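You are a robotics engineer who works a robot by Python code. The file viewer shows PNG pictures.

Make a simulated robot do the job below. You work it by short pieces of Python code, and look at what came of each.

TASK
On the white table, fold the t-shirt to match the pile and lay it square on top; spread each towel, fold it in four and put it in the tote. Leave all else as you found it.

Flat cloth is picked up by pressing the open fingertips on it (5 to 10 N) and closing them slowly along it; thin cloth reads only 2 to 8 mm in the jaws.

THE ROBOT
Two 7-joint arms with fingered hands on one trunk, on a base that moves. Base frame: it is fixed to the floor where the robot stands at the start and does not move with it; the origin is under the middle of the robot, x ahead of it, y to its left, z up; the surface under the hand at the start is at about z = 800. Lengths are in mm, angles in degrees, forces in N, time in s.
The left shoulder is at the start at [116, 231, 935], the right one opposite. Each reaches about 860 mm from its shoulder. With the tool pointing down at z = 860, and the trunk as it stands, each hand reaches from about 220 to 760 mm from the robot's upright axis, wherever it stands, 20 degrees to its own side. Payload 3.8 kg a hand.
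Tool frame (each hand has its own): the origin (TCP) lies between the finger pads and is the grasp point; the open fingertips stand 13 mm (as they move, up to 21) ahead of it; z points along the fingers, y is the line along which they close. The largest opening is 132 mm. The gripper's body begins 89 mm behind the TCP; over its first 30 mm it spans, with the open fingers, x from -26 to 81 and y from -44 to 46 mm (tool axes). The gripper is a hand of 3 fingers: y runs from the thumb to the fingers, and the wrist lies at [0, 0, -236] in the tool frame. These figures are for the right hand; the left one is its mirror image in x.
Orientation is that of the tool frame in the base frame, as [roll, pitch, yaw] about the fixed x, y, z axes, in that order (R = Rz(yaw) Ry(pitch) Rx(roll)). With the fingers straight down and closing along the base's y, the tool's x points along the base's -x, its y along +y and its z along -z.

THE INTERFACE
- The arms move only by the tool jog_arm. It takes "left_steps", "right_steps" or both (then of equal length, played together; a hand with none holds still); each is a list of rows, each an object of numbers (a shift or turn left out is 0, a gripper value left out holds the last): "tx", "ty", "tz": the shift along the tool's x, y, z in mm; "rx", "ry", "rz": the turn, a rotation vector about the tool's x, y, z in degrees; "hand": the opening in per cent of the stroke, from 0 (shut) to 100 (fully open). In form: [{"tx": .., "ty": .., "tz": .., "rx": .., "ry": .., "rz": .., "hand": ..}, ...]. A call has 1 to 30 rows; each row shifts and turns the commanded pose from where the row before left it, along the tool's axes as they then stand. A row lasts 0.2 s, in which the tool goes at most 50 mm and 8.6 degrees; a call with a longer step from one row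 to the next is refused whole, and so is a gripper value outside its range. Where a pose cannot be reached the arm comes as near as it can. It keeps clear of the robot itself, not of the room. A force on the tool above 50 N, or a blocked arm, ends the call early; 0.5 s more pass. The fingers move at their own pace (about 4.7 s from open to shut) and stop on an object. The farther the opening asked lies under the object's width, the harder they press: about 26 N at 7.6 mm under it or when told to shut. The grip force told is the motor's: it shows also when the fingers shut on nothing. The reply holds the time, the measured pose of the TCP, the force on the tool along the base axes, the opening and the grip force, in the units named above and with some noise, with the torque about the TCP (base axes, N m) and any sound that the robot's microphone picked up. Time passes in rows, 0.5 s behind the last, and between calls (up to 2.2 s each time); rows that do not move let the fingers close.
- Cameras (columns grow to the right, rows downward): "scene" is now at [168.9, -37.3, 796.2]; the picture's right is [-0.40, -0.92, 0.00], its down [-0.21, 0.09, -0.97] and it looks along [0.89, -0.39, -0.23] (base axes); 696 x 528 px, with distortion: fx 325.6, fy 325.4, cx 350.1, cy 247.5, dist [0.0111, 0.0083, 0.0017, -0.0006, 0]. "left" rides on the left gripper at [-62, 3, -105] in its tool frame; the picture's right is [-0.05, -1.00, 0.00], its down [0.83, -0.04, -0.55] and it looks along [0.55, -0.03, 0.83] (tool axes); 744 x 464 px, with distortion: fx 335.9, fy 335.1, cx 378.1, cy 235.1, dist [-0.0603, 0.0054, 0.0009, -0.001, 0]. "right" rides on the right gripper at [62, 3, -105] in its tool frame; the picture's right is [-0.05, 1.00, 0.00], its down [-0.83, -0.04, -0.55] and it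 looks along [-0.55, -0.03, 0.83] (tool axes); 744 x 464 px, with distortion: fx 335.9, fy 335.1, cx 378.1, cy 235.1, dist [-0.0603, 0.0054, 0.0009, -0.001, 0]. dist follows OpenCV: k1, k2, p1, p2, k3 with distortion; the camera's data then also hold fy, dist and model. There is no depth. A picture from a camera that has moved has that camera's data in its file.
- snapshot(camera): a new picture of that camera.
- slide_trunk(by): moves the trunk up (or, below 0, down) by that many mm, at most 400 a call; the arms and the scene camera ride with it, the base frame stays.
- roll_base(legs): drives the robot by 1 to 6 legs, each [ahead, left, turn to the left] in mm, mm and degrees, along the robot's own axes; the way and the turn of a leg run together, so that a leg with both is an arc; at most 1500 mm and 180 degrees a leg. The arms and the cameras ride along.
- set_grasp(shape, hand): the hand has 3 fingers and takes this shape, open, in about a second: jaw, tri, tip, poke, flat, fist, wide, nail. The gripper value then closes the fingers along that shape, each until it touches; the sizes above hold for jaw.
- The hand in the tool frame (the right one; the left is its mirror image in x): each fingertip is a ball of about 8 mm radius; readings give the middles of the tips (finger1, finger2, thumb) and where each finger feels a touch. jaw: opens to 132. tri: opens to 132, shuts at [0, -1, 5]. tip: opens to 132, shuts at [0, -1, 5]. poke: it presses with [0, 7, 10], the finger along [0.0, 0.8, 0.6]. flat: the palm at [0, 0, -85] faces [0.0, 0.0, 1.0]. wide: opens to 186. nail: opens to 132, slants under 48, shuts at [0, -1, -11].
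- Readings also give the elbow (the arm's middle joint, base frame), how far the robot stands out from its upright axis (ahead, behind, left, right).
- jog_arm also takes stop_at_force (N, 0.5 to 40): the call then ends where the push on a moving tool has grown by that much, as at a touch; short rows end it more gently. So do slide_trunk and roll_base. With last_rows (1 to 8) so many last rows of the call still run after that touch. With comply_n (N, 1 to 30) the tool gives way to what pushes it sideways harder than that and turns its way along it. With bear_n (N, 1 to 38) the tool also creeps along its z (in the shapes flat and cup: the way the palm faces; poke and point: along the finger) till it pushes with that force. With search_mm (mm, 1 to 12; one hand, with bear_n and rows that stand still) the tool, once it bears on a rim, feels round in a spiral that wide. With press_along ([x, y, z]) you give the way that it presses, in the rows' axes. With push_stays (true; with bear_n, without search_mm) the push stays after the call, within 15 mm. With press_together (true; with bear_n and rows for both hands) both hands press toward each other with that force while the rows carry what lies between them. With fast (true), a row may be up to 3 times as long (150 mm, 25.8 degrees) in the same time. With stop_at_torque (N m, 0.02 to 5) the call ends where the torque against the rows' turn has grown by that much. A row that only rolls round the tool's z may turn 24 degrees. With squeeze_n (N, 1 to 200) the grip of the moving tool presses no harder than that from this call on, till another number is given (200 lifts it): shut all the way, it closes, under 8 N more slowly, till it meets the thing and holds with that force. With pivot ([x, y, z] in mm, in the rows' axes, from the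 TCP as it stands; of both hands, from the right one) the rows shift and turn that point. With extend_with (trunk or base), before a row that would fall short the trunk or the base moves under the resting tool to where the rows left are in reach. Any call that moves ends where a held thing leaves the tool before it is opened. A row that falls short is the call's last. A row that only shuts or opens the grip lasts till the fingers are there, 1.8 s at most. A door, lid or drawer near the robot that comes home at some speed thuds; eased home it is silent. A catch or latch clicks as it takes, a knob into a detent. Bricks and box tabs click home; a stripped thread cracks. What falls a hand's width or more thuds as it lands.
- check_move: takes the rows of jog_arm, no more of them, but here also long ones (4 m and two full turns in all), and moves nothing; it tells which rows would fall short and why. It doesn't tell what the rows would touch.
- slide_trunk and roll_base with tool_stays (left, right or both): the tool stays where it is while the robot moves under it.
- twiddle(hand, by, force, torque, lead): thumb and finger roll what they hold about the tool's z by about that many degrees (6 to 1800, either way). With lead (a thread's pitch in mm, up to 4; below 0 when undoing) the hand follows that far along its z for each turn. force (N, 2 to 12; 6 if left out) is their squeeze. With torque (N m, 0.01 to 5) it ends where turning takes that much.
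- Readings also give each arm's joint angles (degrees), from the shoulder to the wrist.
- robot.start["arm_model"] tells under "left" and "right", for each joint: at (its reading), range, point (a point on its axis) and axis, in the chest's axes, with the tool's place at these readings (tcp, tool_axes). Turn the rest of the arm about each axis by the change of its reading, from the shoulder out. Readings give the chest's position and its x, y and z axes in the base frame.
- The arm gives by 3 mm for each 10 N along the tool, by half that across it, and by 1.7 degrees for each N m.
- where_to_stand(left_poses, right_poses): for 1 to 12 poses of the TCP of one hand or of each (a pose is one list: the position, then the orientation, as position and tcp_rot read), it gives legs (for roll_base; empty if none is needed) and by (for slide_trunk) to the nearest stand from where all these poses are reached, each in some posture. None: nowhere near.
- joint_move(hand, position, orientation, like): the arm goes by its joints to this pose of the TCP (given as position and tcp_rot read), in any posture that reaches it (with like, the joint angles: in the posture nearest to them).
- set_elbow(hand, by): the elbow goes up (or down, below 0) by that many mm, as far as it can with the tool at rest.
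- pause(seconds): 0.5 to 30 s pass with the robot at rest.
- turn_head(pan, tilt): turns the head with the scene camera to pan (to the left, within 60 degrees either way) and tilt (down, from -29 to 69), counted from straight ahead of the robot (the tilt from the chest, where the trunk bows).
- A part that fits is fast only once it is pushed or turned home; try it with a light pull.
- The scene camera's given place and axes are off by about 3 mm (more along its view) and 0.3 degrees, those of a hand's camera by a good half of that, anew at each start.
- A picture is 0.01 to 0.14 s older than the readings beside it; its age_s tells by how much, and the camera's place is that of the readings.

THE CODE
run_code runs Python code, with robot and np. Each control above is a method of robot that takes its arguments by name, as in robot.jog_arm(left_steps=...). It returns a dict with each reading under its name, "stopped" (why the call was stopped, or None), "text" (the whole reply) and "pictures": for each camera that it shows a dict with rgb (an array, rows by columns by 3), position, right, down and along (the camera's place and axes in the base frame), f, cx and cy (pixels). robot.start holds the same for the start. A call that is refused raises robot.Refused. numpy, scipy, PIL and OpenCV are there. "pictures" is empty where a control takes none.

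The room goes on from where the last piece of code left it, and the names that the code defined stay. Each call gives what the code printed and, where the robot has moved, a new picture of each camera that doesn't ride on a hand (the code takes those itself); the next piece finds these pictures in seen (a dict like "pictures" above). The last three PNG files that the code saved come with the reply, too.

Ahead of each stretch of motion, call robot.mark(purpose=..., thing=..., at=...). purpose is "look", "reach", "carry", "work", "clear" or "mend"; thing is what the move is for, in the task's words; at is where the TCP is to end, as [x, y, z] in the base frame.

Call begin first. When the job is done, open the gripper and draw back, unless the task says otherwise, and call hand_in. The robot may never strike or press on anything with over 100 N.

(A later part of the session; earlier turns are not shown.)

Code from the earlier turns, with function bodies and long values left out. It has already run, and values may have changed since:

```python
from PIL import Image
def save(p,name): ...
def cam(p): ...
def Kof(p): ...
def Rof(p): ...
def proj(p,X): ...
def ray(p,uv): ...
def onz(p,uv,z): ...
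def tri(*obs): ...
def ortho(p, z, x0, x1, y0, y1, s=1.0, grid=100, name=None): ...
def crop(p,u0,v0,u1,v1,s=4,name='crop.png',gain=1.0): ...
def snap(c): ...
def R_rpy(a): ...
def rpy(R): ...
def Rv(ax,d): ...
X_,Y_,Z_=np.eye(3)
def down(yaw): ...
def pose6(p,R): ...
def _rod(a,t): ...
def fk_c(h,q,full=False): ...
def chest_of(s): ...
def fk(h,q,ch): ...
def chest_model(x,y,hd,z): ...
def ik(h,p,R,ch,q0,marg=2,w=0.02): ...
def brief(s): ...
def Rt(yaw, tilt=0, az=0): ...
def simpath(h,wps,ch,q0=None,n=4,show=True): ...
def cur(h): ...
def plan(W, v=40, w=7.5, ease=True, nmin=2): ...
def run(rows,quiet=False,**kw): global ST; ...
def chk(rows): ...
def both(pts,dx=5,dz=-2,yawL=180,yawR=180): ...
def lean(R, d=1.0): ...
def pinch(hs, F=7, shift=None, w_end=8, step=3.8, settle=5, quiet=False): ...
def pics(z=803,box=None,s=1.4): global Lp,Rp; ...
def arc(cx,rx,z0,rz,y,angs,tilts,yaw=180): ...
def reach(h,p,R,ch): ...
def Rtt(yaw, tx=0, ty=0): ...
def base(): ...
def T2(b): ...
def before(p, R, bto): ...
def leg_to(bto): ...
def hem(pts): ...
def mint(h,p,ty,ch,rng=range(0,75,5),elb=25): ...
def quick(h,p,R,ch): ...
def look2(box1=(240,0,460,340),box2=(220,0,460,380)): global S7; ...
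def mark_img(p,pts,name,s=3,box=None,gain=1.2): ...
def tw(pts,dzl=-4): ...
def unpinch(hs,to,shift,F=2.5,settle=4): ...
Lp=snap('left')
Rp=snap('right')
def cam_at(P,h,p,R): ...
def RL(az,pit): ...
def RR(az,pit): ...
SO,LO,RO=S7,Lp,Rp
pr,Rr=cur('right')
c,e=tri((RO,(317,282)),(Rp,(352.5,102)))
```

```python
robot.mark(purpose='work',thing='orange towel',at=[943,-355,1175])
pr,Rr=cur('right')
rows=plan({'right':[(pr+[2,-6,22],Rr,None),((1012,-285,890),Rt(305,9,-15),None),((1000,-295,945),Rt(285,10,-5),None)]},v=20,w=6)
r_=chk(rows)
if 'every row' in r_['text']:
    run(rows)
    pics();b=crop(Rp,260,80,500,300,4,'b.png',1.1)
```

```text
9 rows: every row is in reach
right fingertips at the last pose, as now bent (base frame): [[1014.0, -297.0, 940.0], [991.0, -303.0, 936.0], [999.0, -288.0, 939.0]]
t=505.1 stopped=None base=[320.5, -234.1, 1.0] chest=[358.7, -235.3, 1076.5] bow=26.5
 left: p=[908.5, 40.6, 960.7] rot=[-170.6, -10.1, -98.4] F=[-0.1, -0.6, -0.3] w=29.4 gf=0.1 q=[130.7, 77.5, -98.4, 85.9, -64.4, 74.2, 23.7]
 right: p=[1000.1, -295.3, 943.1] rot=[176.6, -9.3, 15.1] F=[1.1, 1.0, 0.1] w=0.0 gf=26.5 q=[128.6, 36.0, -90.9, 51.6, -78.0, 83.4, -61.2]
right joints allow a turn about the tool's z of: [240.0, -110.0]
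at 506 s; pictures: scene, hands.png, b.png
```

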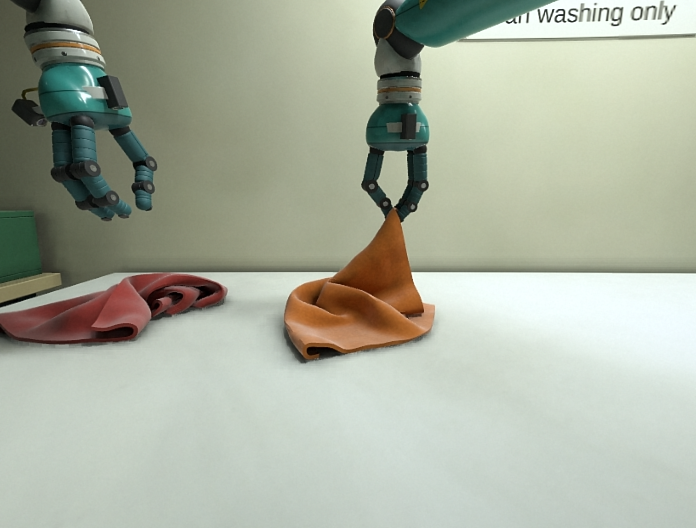

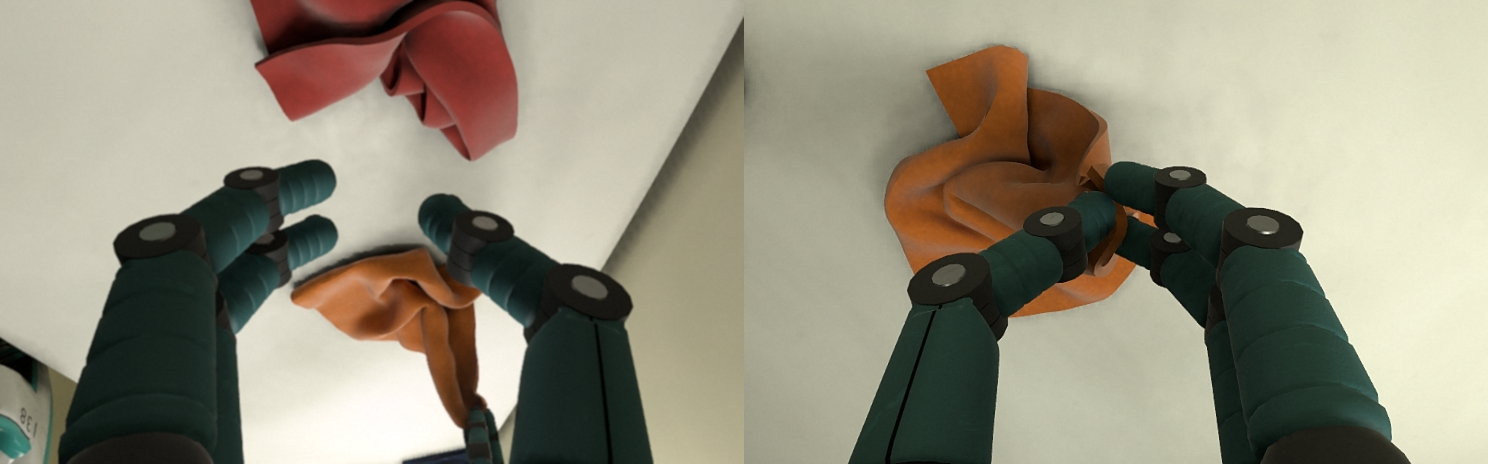

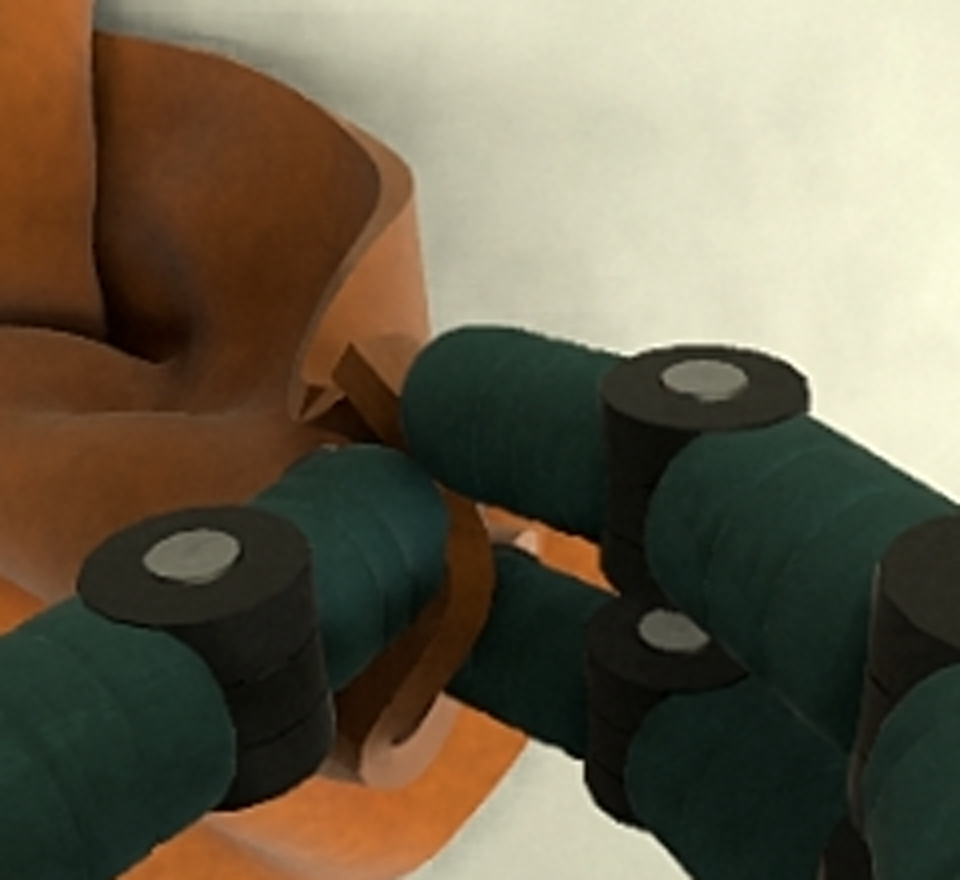

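```python
W={'right':[((975,-300,1060),Rt(268,12,0),None),((955,-325,1160),Rt(225,14,5),None),((943,-350,1185),Rtt(165,14,8),None)],
   'left':[((895,20,968),Rtt(174,8,-28),20),((870,-40,975),RL(-84,-52),None),((845,-130,975),RL(-78,-70),None)]}
rows=plan(W,v=30,w=7.5)
r_=chk(rows)
if 'every row' in r_['text']:
    run(rows)
    ST=robot.pause(seconds=0.8)
    pics();S7=snap('scene')
```

```text
20 rows: every row is in reach
left fingertips at the last pose, as now bent (base frame): [[823.0, -135.0, 962.0], [825.0, -144.0, 984.0], [869.0, -128.0, 973.0]]
right fingertips at the last pose, as now bent (base frame): [[937.0, -359.0, 1177.0], [944.0, -337.0, 1181.0], [951.0, -351.0, 1183.0]]
t=513.5 stopped=None base=[320.5, -234.1, 1.0] chest=[359.0, -235.4, 1076.0] bow=26.6
 left: p=[845.0, -129.9, 975.2] rot=[179.5, -70.0, -77.8] F=[-0.5, -1.3, 0.1] w=27.5 gf=0.0 q=[102.0, 85.9, -81.2, 108.9, -11.6, 32.6, 6.7]
 right: p=[941.5, -349.8, 1185.1] rot=[-168.4, 11.5, -105.0] F=[1.1, 1.1, 0.4] w=0.0 gf=25.4 q=[150.8, 50.7, -91.7, 54.2, -64.0, 96.4, 55.1]
left joints allow a turn about the tool's z of: [220.0, -210.0] | right joints allow a turn about the tool's z of: [120.0, -230.0]
at 517 s; pictures: scene, hands.png
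```

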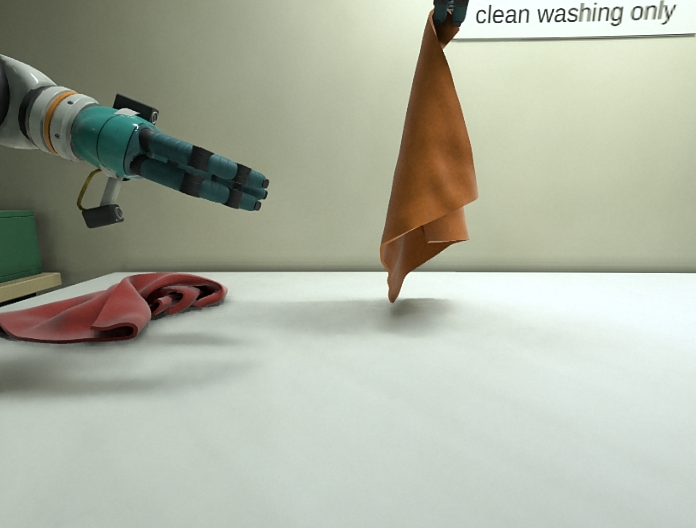

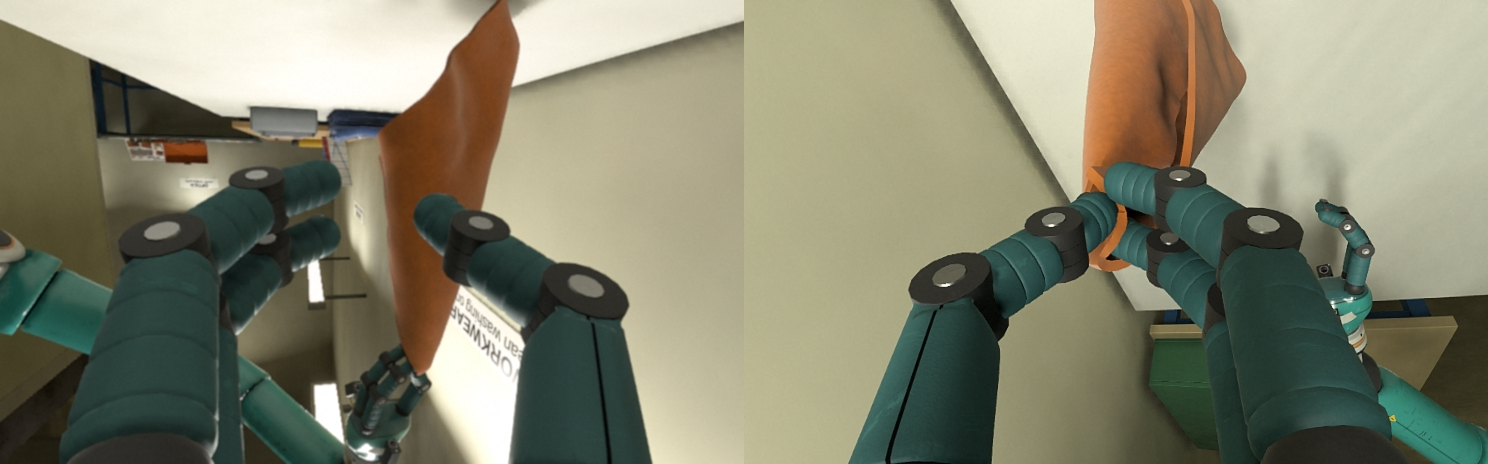

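```python
a=crop(S7,360,0,500,310,4,None,1.4);b=crop(Rp,320,0,520,290,4,None,1.2)
Image.fromarray(np.hstack([a,np.pad(b,((0,80),(0,0),(0,0)))])).save('crop.png')
print(tri((S7,(381,248)),(Lp,(379,135))),tri((S7,(381,248)),(Rp,(502,75))))
d=ray(S7,(478,198))[0];o=np.array(S7['position'])
for x in range(860,980,20):
    P=o+d*(x-o[0])/d[0];print(P.round(),round(np.linalg.norm(P-cur('right')[0])),proj(Rp,P).round(),proj(Lp,P).round())
```

```text
(array([ 871.9, -260.8,  925.8]), [11.36820528346908, 18.26501820847935]) (array([ 886.5, -271.6,  906.9]), [8.862832183538156, 10.805964357631243])
[ 860. -362.  969.] 231 [[531. -10.]] [[342. 169.]]
[ 880. -370.  969.] 225 [[501. -12.]] [[360. 169.]]
[ 900. -377.  969.] 221 [[472. -14.]] [[377. 170.]]
[ 920. -384.  969.] 219 [[442. -15.]] [[393. 170.]]
[ 940. -392.  970.] 219 [[414. -17.]] [[408. 171.]]
[ 960. -399.  970.] 221 [[386. -18.]] [[422. 171.]]
at 517 s; pictures: crop.png
```

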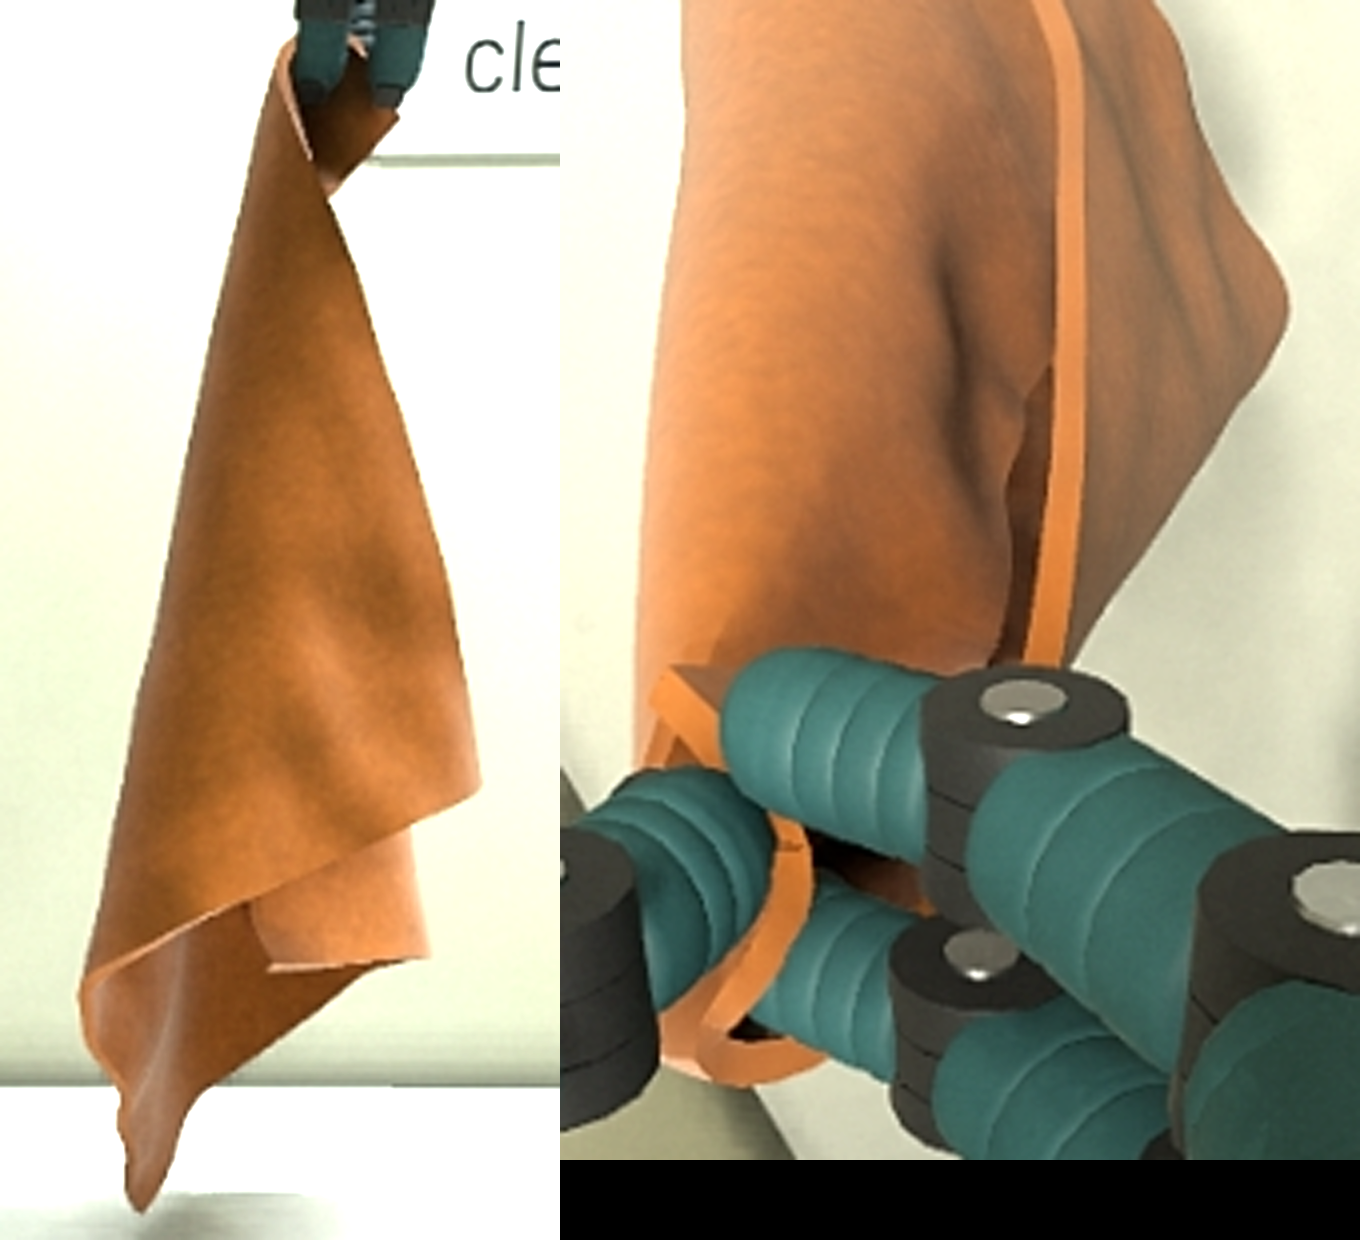

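```python
pr,Rr=cur('right');pl,Rl=cur('left')
ok=None
for rot in (-140,-132,-125,-118,-110):
  for P,tx,ty_ in (((965,-290,1190),14,0),((965,-290,1190),14,-10),((965,-300,1190),14,10)):
    Rf=Rtt(165+rot,tx,ty_)
    c=np.array(P)+Rv(Z_,rot)@np.array([-17,-37,0])+[0,0,-216]
    az=min(291+rot-180,-15);RLg=RL(az,-82)
    pg=c+[0,0,15]-RLg[:,2]*78
    W={'right':[((952,-325,1188),Rtt(165+rot/2,tx,(8+ty_)/2),None),(P,Rf,None)],'left':[((pl+pg)/2+[-12,10,0],RL((az-78)/2,-77),None),(pg,RLg,None)]}
    rows=plan(W,v=30,w=7.5)
    t=robot.check_move(left_steps=rows['left'],right_steps=rows['right'])['text']
    print(rot,P,ty_,az,c.round(),pg.round(),t.split('left fingertips')[0][:230].replace('\n',' | '))
    if 'every row' in t and ok is None: ok=rows
  if ok:break
```

```text
-140 (965, -290, 1190) 0 -29 [ 954. -251.  974.] [ 887. -213. 1000.] every row is in reach | 
-140 (965, -290, 1190) -10 -29 [ 954. -251.  974.] [ 887. -213. 1000.] right hand would fall short: row 19 (row 19: the arm is stretched; short by 5.0 mm and 7.0 degrees; the last pose is in reach with the trunk moved by 50.0 mm; with extend_with the robot looks for a place from which the rows are in
-140 (965, -300, 1190) 10 -29 [ 954. -261.  974.] [ 887. -223. 1000.] right hand would fall short: row 20 (row 20: joint 3, 7 at its end (1 is at the shoulder); short by 2.0 mm and 4.0 degrees; another posture of the arm reaches the last pose; with extend_with the robot looks for a place from which
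at 520 s; pictures: scene
```

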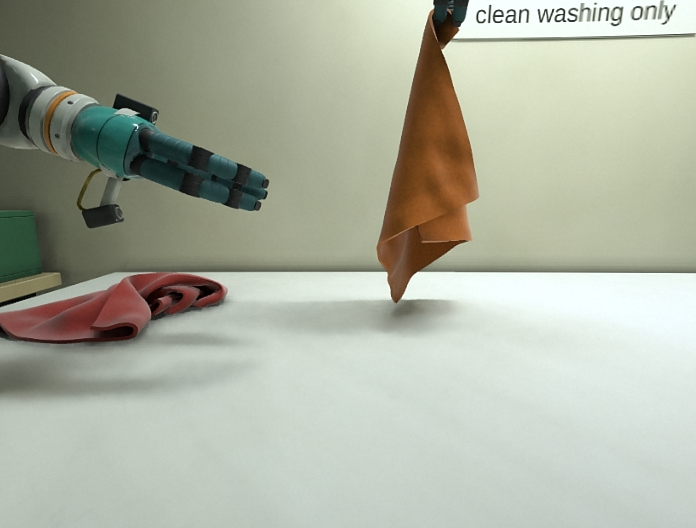

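```python
robot.mark(purpose='reach',thing='orange towel',at=[887,-213,1000])
run(ok)
ST=robot.pause(seconds=1)
pics();S7=snap('scene')
a=crop(S7,290,0,470,310,4,None,1.4);b=crop(Lp,260,0,520,310,4,None,1.2)
Image.fromarray(np.hstack([a,b])).save('crop.png')
```

```text
t=526.5 stopped=None base=[320.5, -234.1, 1.0] chest=[358.6, -235.3, 1077.2] bow=26.5
 left: p=[886.8, -213.8, 999.4] rot=[-178.7, -82.2, -29.9] F=[-1.2, -1.1, -0.7] w=27.5 gf=0.0 q=[103.1, 63.5, -80.4, 132.8, -2.6, -62.7, 6.2]
 right: p=[964.8, -290.8, 1190.3] rot=[167.3, 6.2, 114.6] F=[1.5, 0.5, -0.3] w=0.0 gf=26.8 q=[148.6, 16.7, -5.0, 3.8, -161.5, 109.9, 172.6]
left joints allow a turn about the tool's z of: [240.0, -280.0] | right joints allow a turn about the tool's z of: [0.0, -350.0]
at 530 s; pictures: scene, hands.png, crop.png
```

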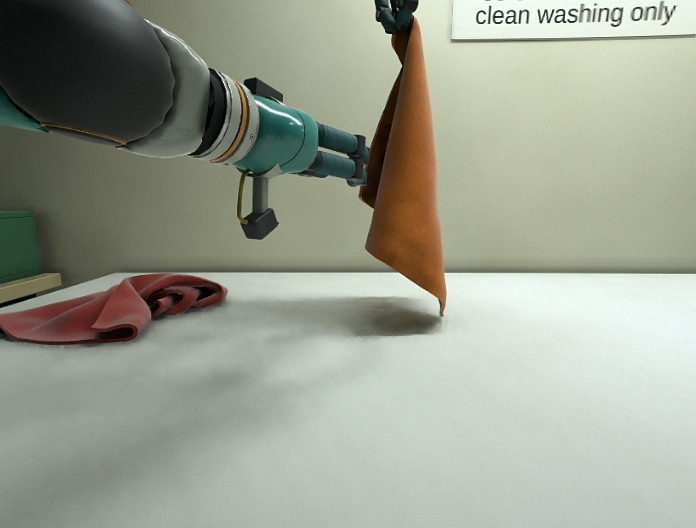

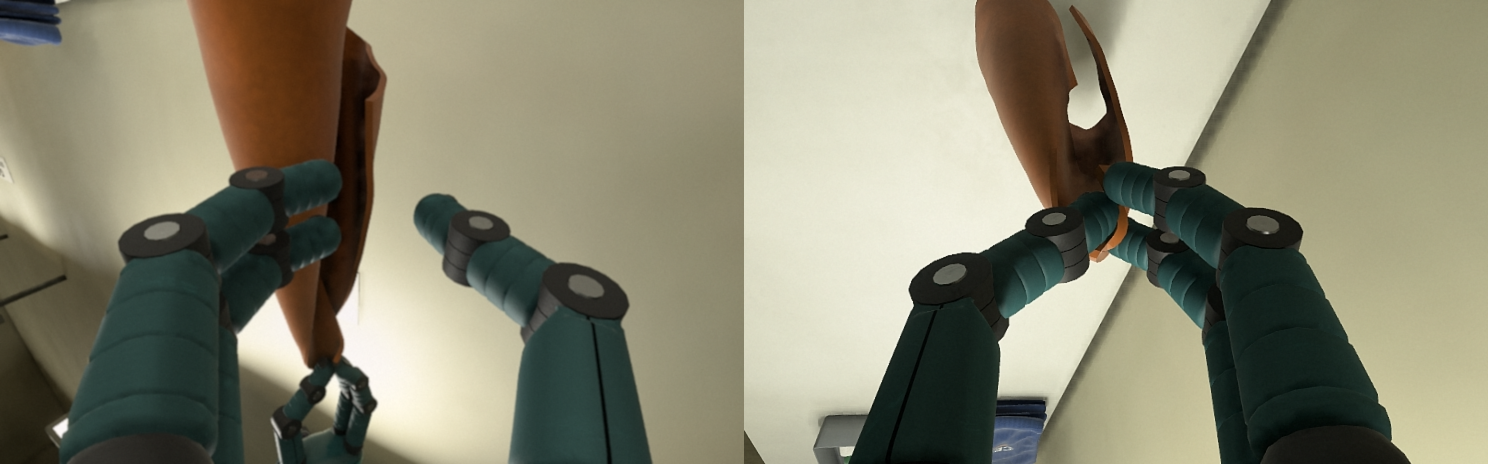

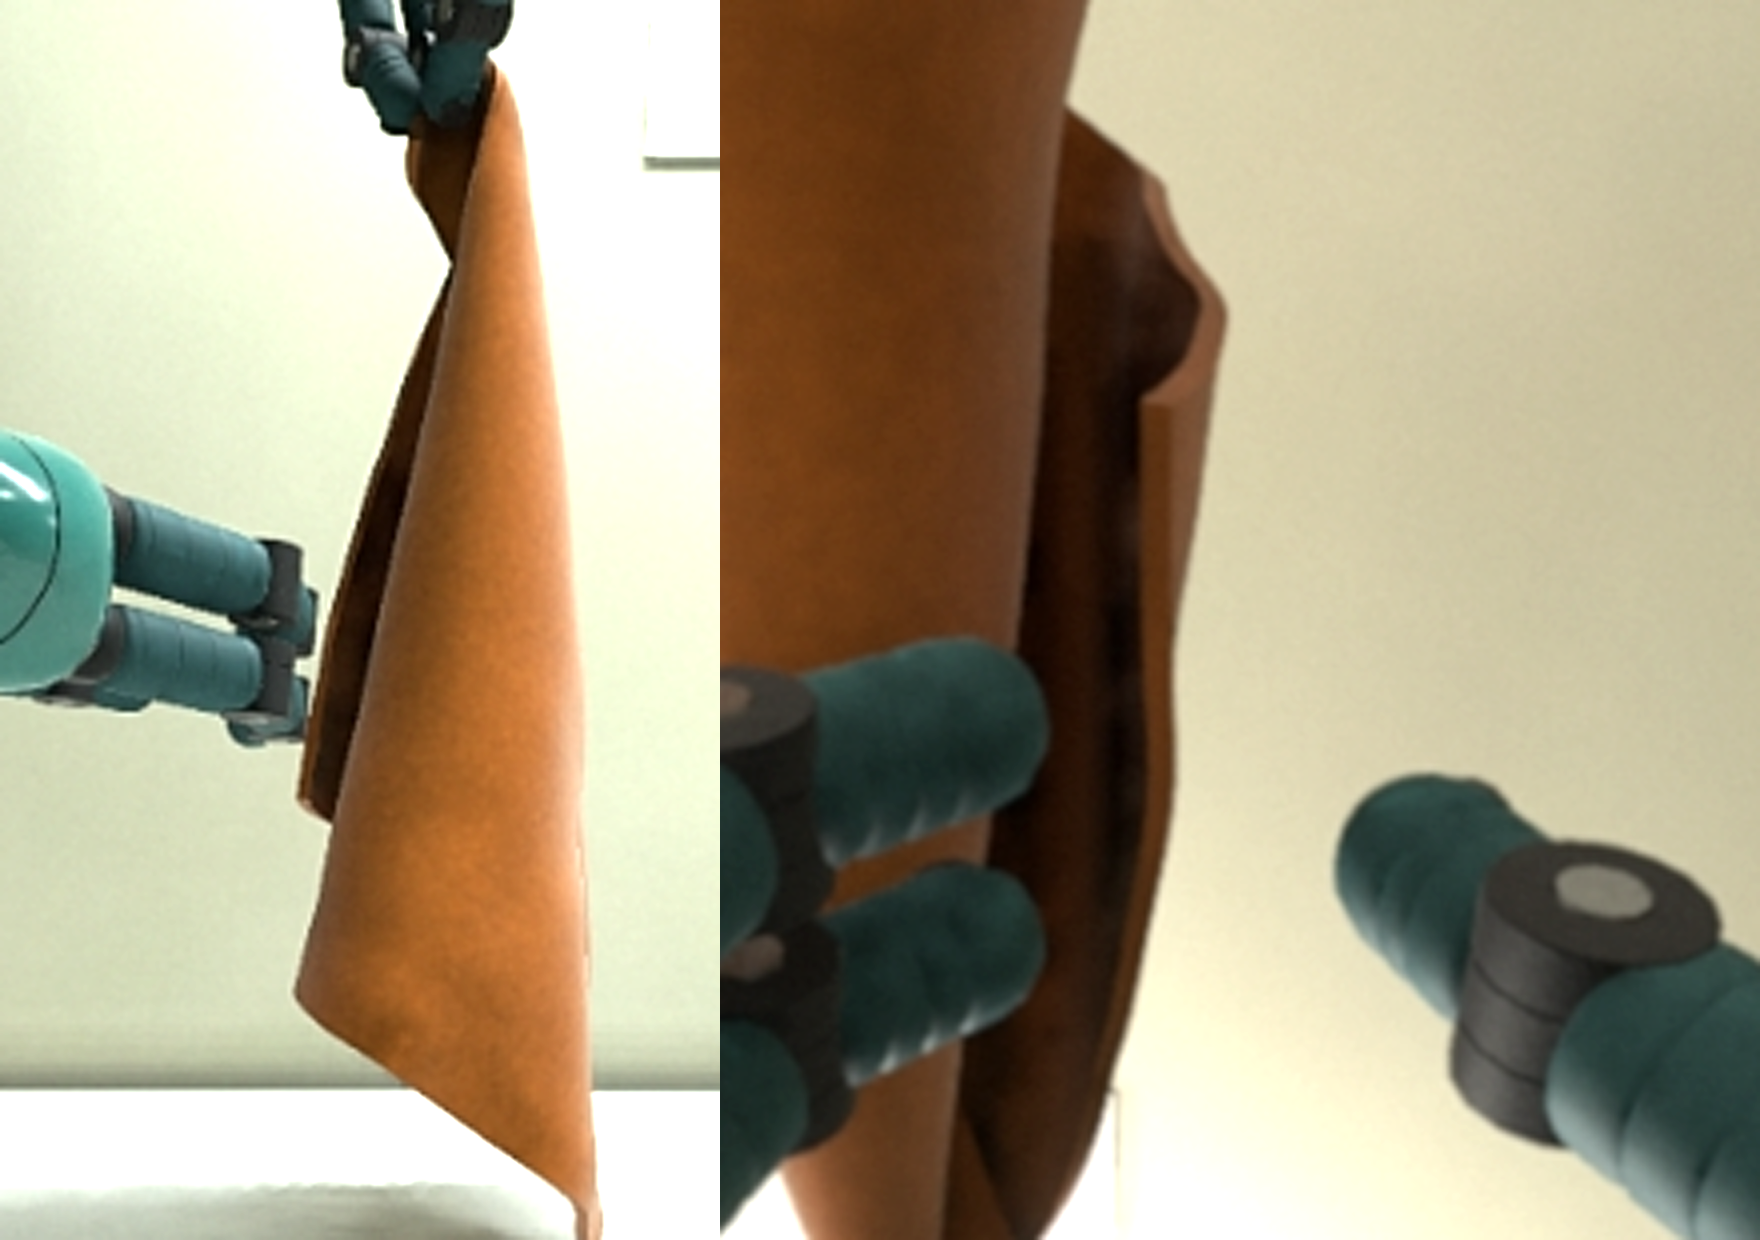

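```python
ST=robot.pause(seconds=2)
ims=[];Ls=[]
for i in range(4):
    L_=snap('left');Ls.append(L_);ims.append(crop(L_,310,20,430,200,4,None,1.3))
Image.fromarray(np.hstack(ims)).save('a.png')
pics();S7=snap('scene')
a=crop(S7,330,130,430,260,6,None,1.4);b=crop(Lp,310,20,440,150,6,None,1.3);c=crop(Rp,290,0,390,130,6,None,1.2)
Image.fromarray(np.hstack([a,b,c])).save('crop.png')
```

```text
at 535 s; pictures: scene, a.png, hands.png, crop.png
```

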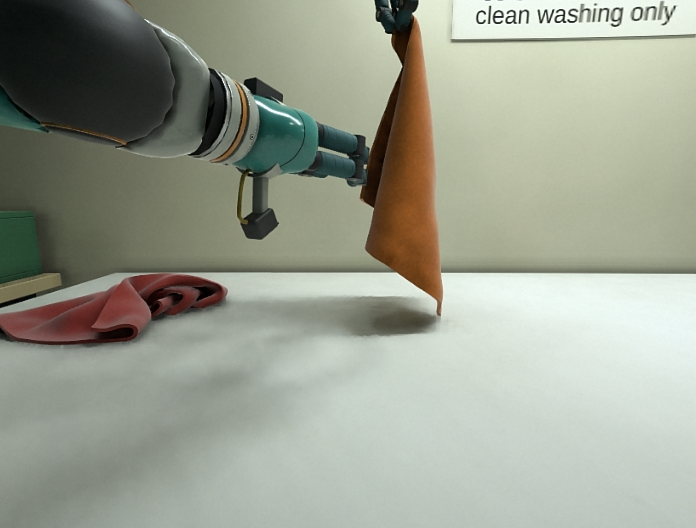

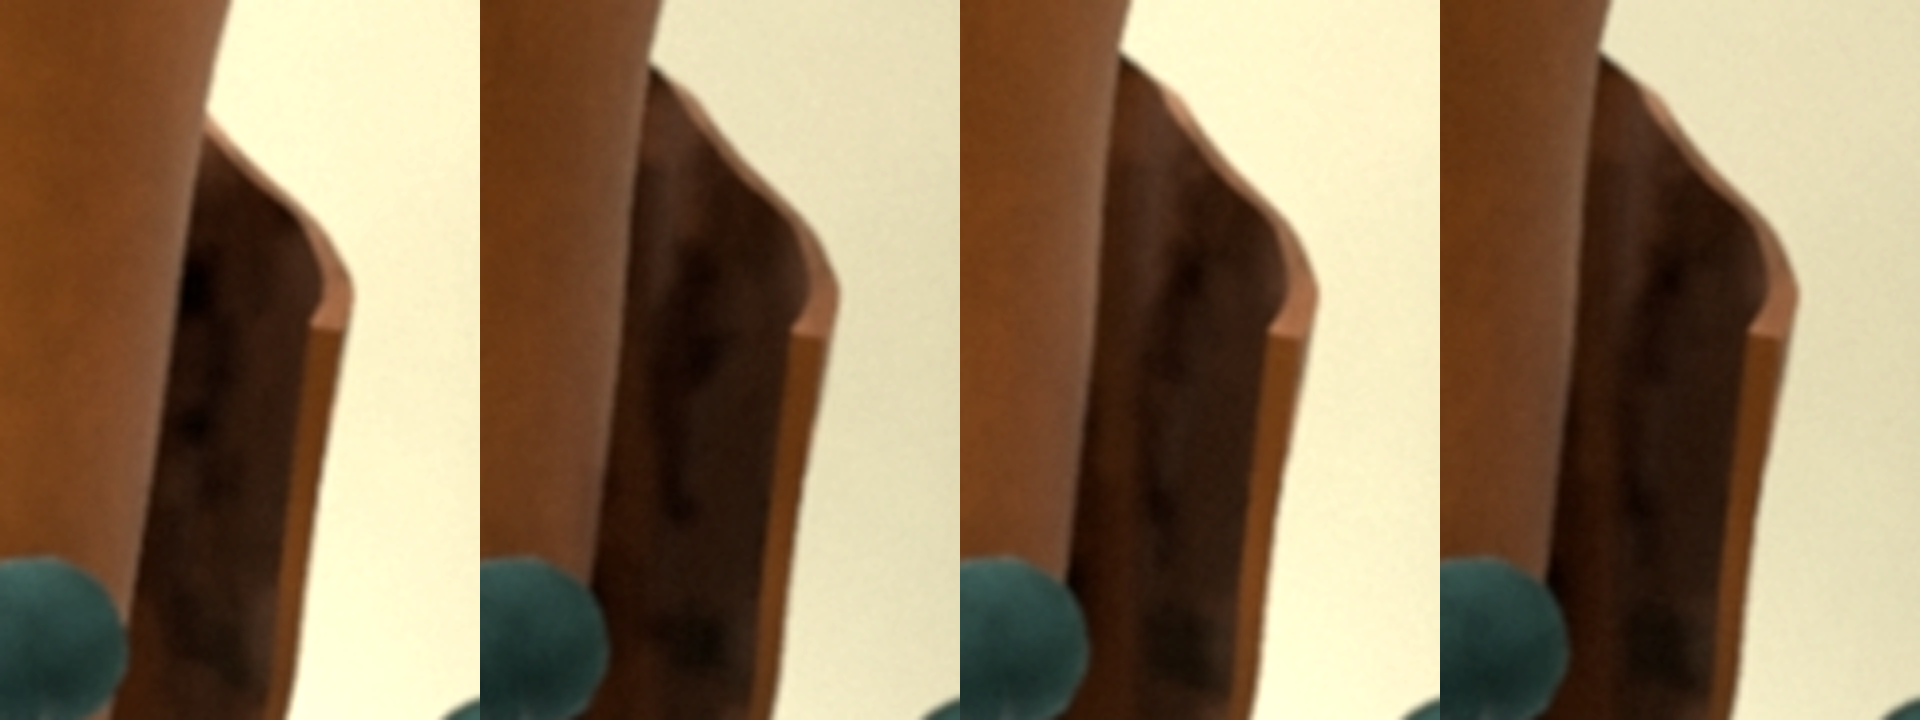

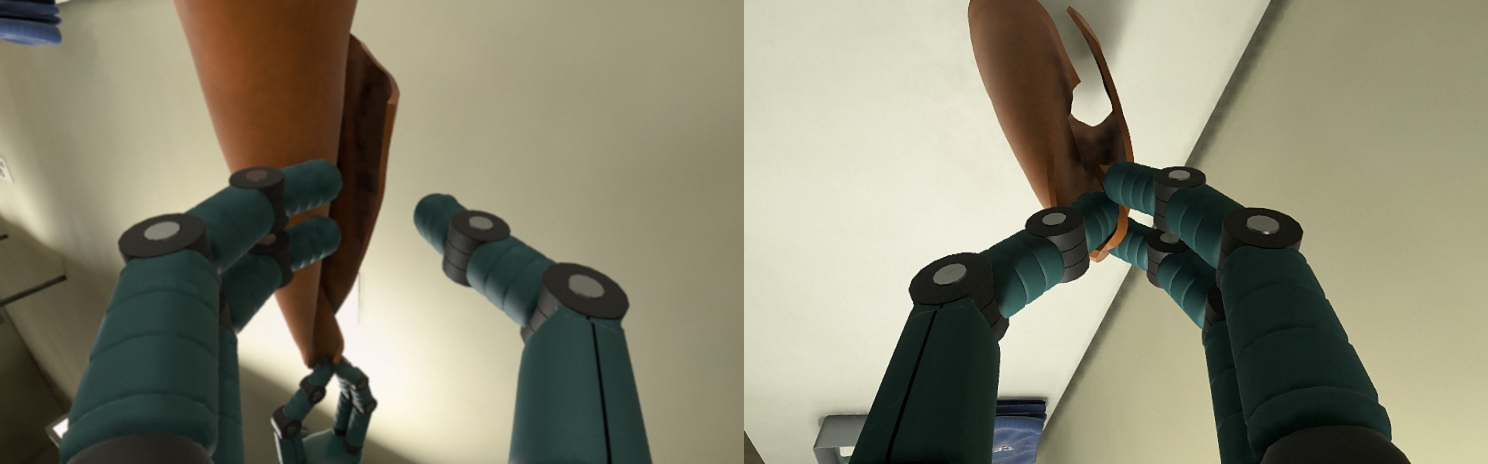

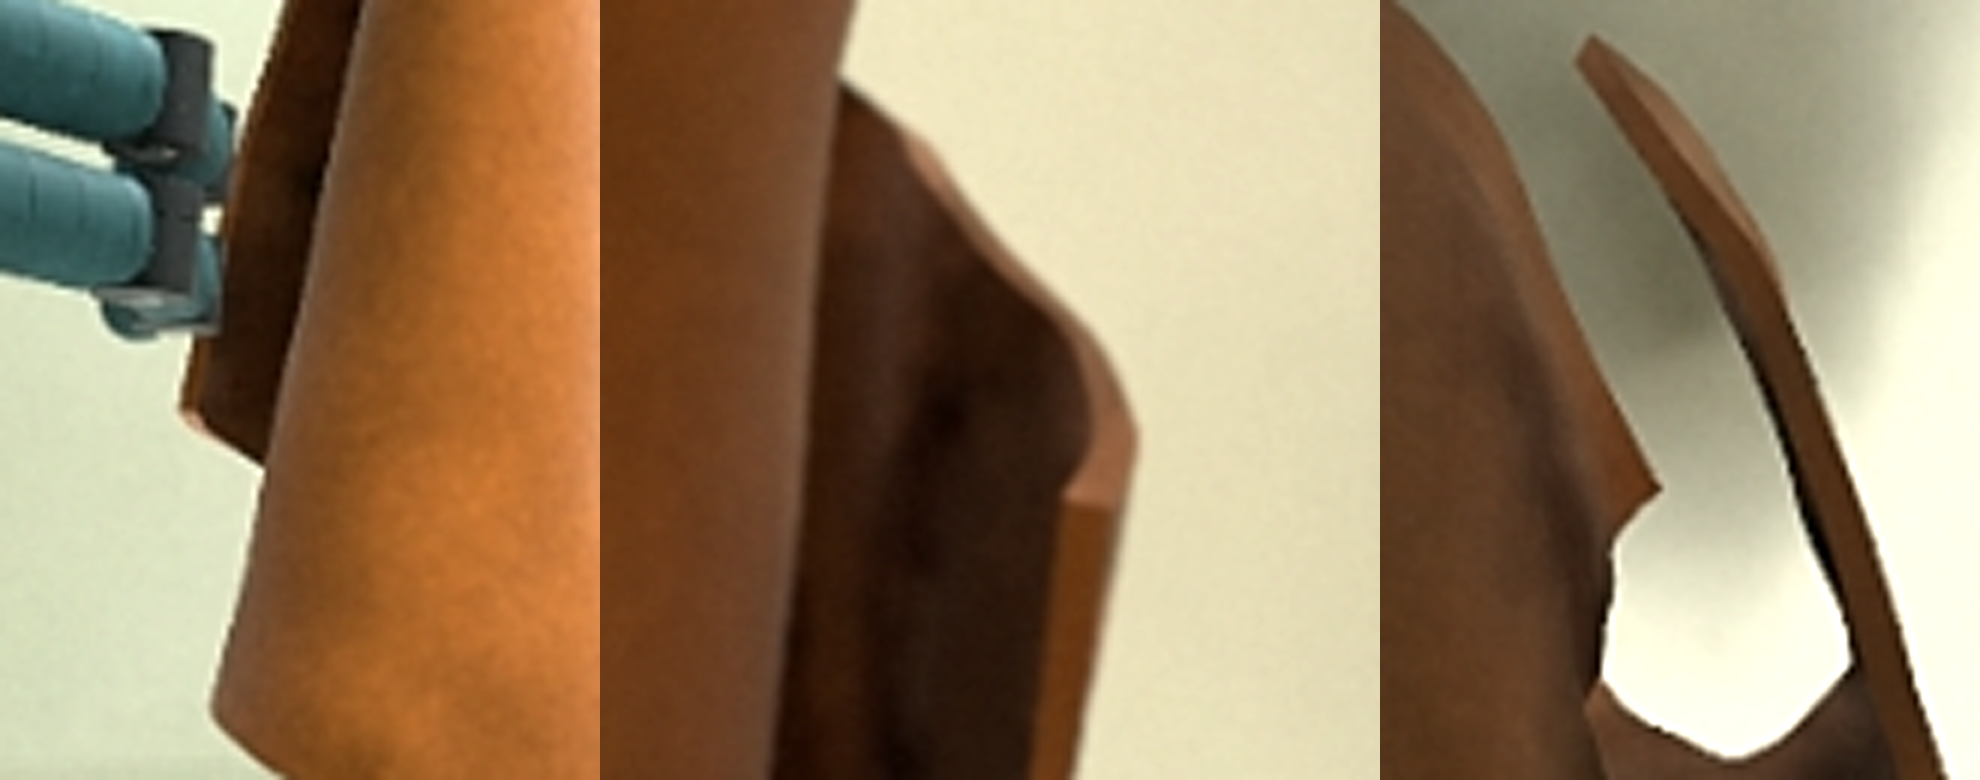

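```python
pl,Rl=cur('left')
for obs in [((S7,(361.2,198)),(Lp,(391,103.3))),((Rp,(323.7,7.7)),(Lp,(391,103.3))),((S7,(361.2,198)),(Rp,(323.7,7.7)),(Lp,(391,103.3)))]:
    c,e=tri(*obs);print(c.round(1),np.round(e,1),(Rl.T@(c-pl)).round(1))
# outline of the inner bulge at the grip height, from the view down
for z in (990,1000):print(z,onz(Rp,[(308,10),(313,35),(322,60),(327,90),(290,0),(240,0),(228,30)],z).round())
# tangent rays
for P,uv in ((Lp,(343,140)),(S7,(380,180))):
    d=ray(P,uv)[0];o=np.array(P['position']);print([ (o+d*(x-o[0])/d[0]).round() for x in (880,900,920,940,960)])
print(tri((S7,(373,207)),(Lp,(392,85))))
```

```text
[ 948.1 -239.5  968.2] [2.3 6.3] [-22.   -6.3  69.9]
[ 952.5 -243.2  965.6] [1.2 1.9] [-23.9  -5.2  75.8]
[ 951.9 -241.7  968.4] [2.8 3.1 5.9] [-21.2  -6.2  74.2]
990 [[ 939. -249.  990.]
 [ 947. -264.  990.]
 [ 959. -279.  990.]
 [ 970. -300.  990.]
 [ 925. -247.  990.]
 [ 893. -260.  990.]
 [ 888. -282.  990.]]
1000 [[ 938. -248. 1000.]
 [ 946. -263. 1000.]
 [ 958. -277. 1000.]
 [ 968. -297. 1000.]
 [ 925. -247. 1000.]
 [ 893. -259. 1000.]
 [ 889. -280. 1000.]]
[array([ 880., -224.,  972.]), array([ 900., -237.,  977.]), array([ 920., -250.,  981.]), array([ 940., -263.,  985.]), array([ 960., -276.,  990.])]
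[array([ 880., -259.,  991.]), array([ 900., -261.,  992.]), array([ 920., -262.,  993.]), array([ 940., -263.,  994.]), array([ 960., -265.,  996.])]
(array([ 983.1, -256.9,  958.1]), [0.3827280514520852, 0.9855497357813586])
at 535 s; pictures: none, as the robot has not moved
```

```python
Rg=RL(-50,-80);G=np.array([968.5,-247.5,985.5]);dv=np.array([np.cos(np.radians(-28)),np.sin(np.radians(-28)),-.1])
robot.mark(purpose='reach',thing='orange towel',at=G.round().tolist())
Lo=Lp
rows=plan({'left':[(G-dv*65+[0,3,0],RL(-43,-81),16),(G-dv*40,Rg,None)]},v=20,w=6)
r_=chk(rows)
if 'every row' in r_['text']:
    run(rows)
    pics();S7=snap('scene')
    a=crop(S7,330,130,430,260,6,None,1.4);b=crop(Lp,290,70,440,265,4,None,1.3);c=crop(Rp,290,0,390,130,6,None,1.2)
    Image.fromarray(np.hstack([a,b,c])).save('crop.png')
    print(proj(Lp,[952,-242,967]))
```

```text
5 rows: every row is in reach
left fingertips at the last pose, as now bent (base frame): [[919.0, -244.0, 977.0], [922.0, -247.0, 1001.0], [953.0, -218.0, 989.0]]
t=536.7 stopped=None base=[320.5, -234.1, 1.0] chest=[358.4, -235.1, 1077.2] bow=26.5
 left: p=[932.8, -229.0, 989.9] rot=[-179.8, -79.9, -50.4] F=[-0.8, -1.3, -0.3] w=20.5 gf=0.0 q=[102.9, 67.6, -80.3, 113.4, -4.5, -17.7, 6.0]
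 right: p=[964.2, -290.5, 1190.8] rot=[167.3, 6.3, 114.6] F=[1.2, 1.3, 0.0] w=0.0 gf=25.6 q=[149.1, 16.7, -5.1, 2.8, -161.5, 109.4, 172.4]
left joints allow a turn about the tool's z of: [250.0, -310.0]
[[394.5 145.7]]
at 537 s; pictures: scene, hands.png, crop.png
```

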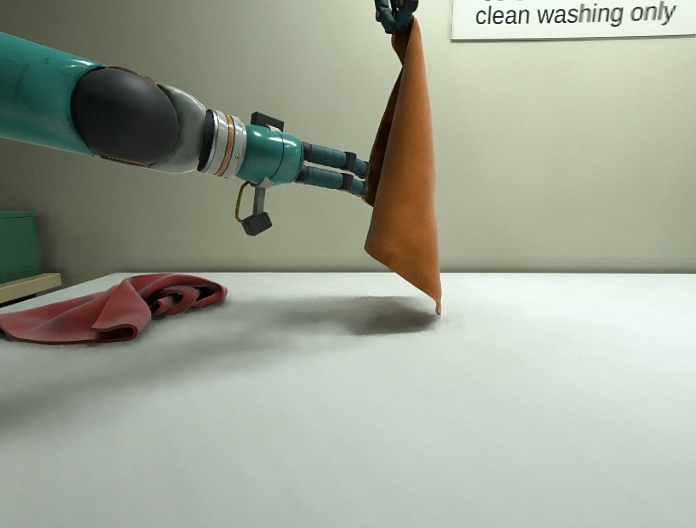

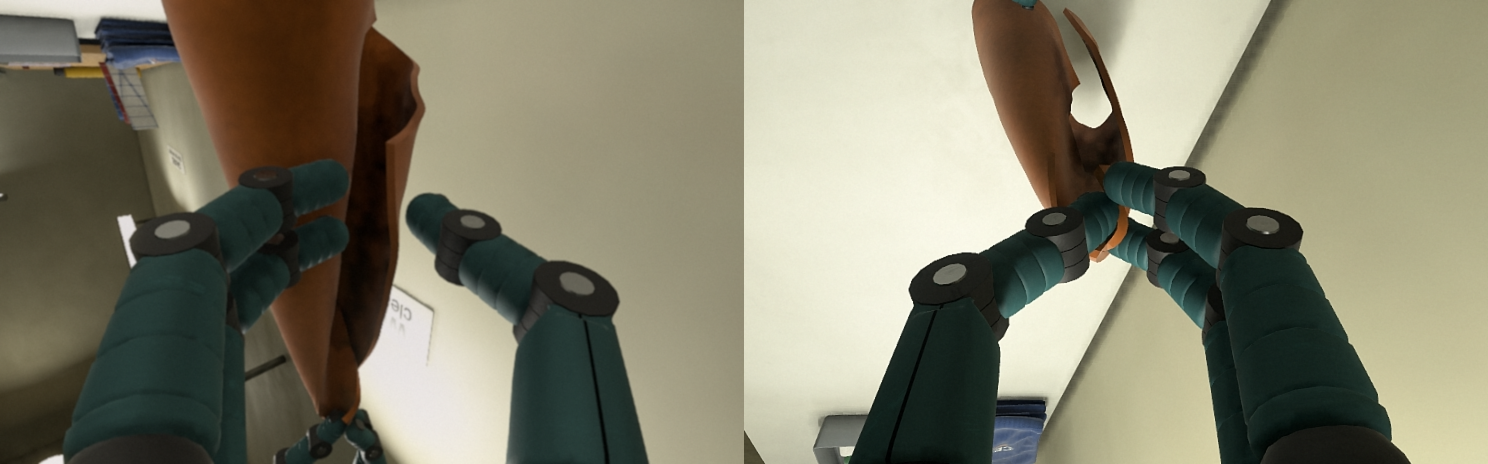

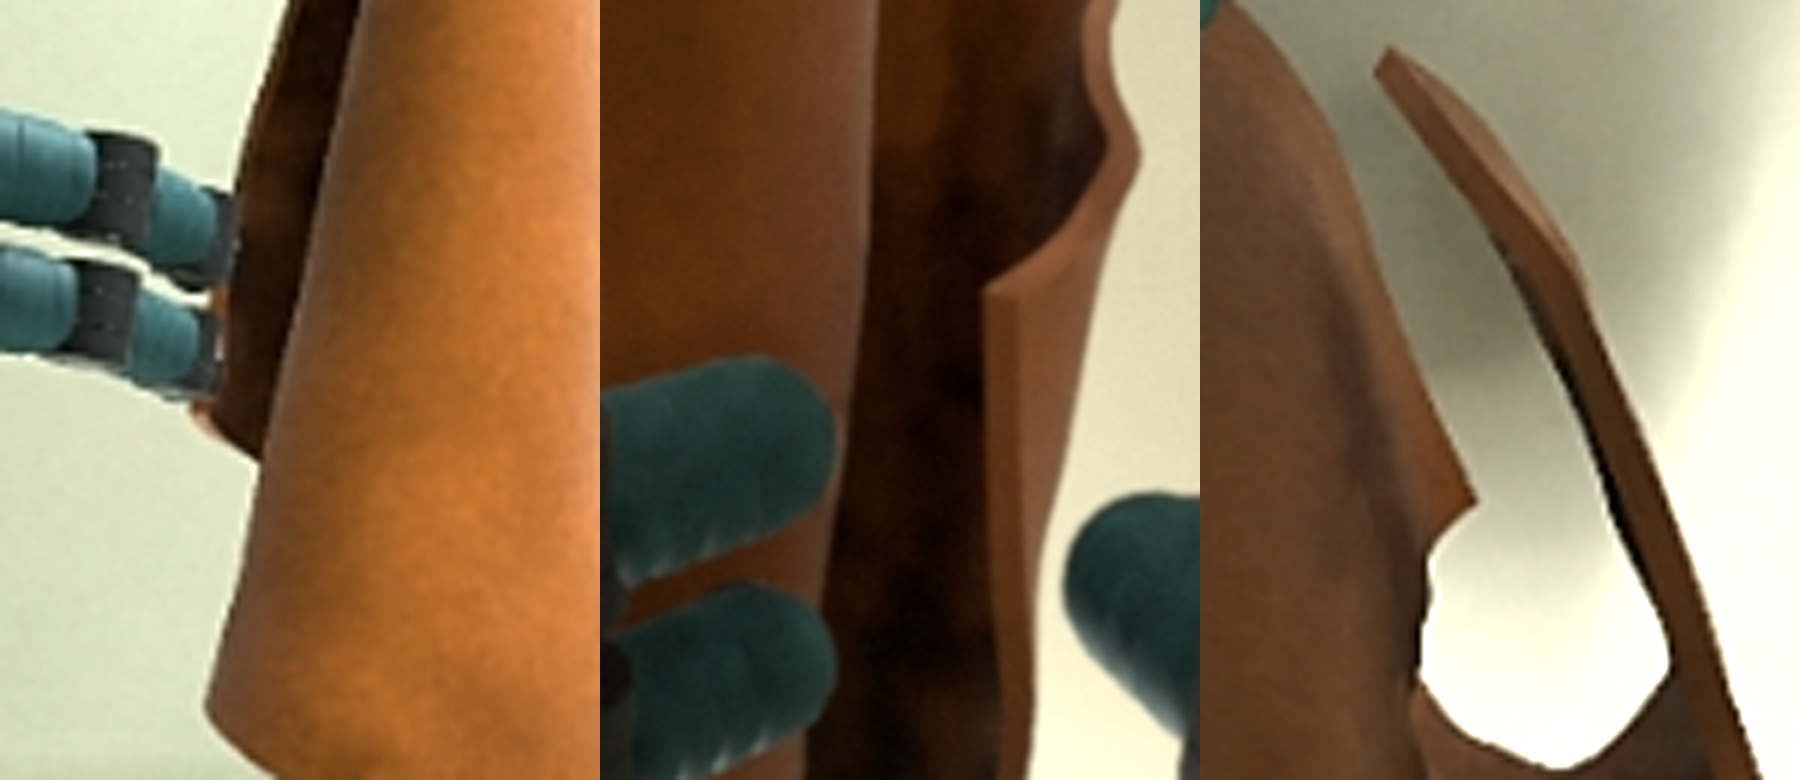

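```python
pl,Rl=cur('left')
c,e=tri((Lo,(391,103.3)),(Lp,(390,142.6)));print(c.round(1),e,(Rl.T@(c-pl)).round(1))
d=Rl.T@(G+[0,-1,0]-pl);print(d)
rows=[dict(zip(('tx','ty','tz'),map(float,d*f))) for f in (.2,.35,.3,.15)]+[{'hand':8,'ty':1.5},{'hand':0,'ty':1.5},{},{},{}]
run({'left':rows})
pics();S7=snap('scene')
b=crop(Lp,290,70,470,285,4,'crop.png',1.3)
```

```text
[ 947.1 -239.5  965.1] [0.006739669922603587, 0.014092044794373006] [-21.4  -4.3  21.3]
[  2.3 -14.9  38. ]
t=539.4 stopped=None base=[320.5, -234.1, 1.0] chest=[358.5, -235.1, 1077.2] bow=26.5
 left: p=[966.4, -250.6, 986.0] rot=[-179.8, -79.9, -50.3] F=[-0.8, -1.1, -0.3] w=0.0 gf=15.0 q=[104.5, 61.4, -81.1, 104.6, -3.6, -15.3, 5.3]
 right: p=[964.3, -290.5, 1190.7] rot=[167.3, 6.2, 114.6] F=[1.0, 1.2, -0.1] w=0.0 gf=26.4 q=[149.1, 16.7, -5.1, 2.8, -161.5, 109.4, 172.4]
left joints allow a turn about the tool's z of: [260.0, -310.0]
at 541 s; pictures: scene, hands.png, crop.png
```

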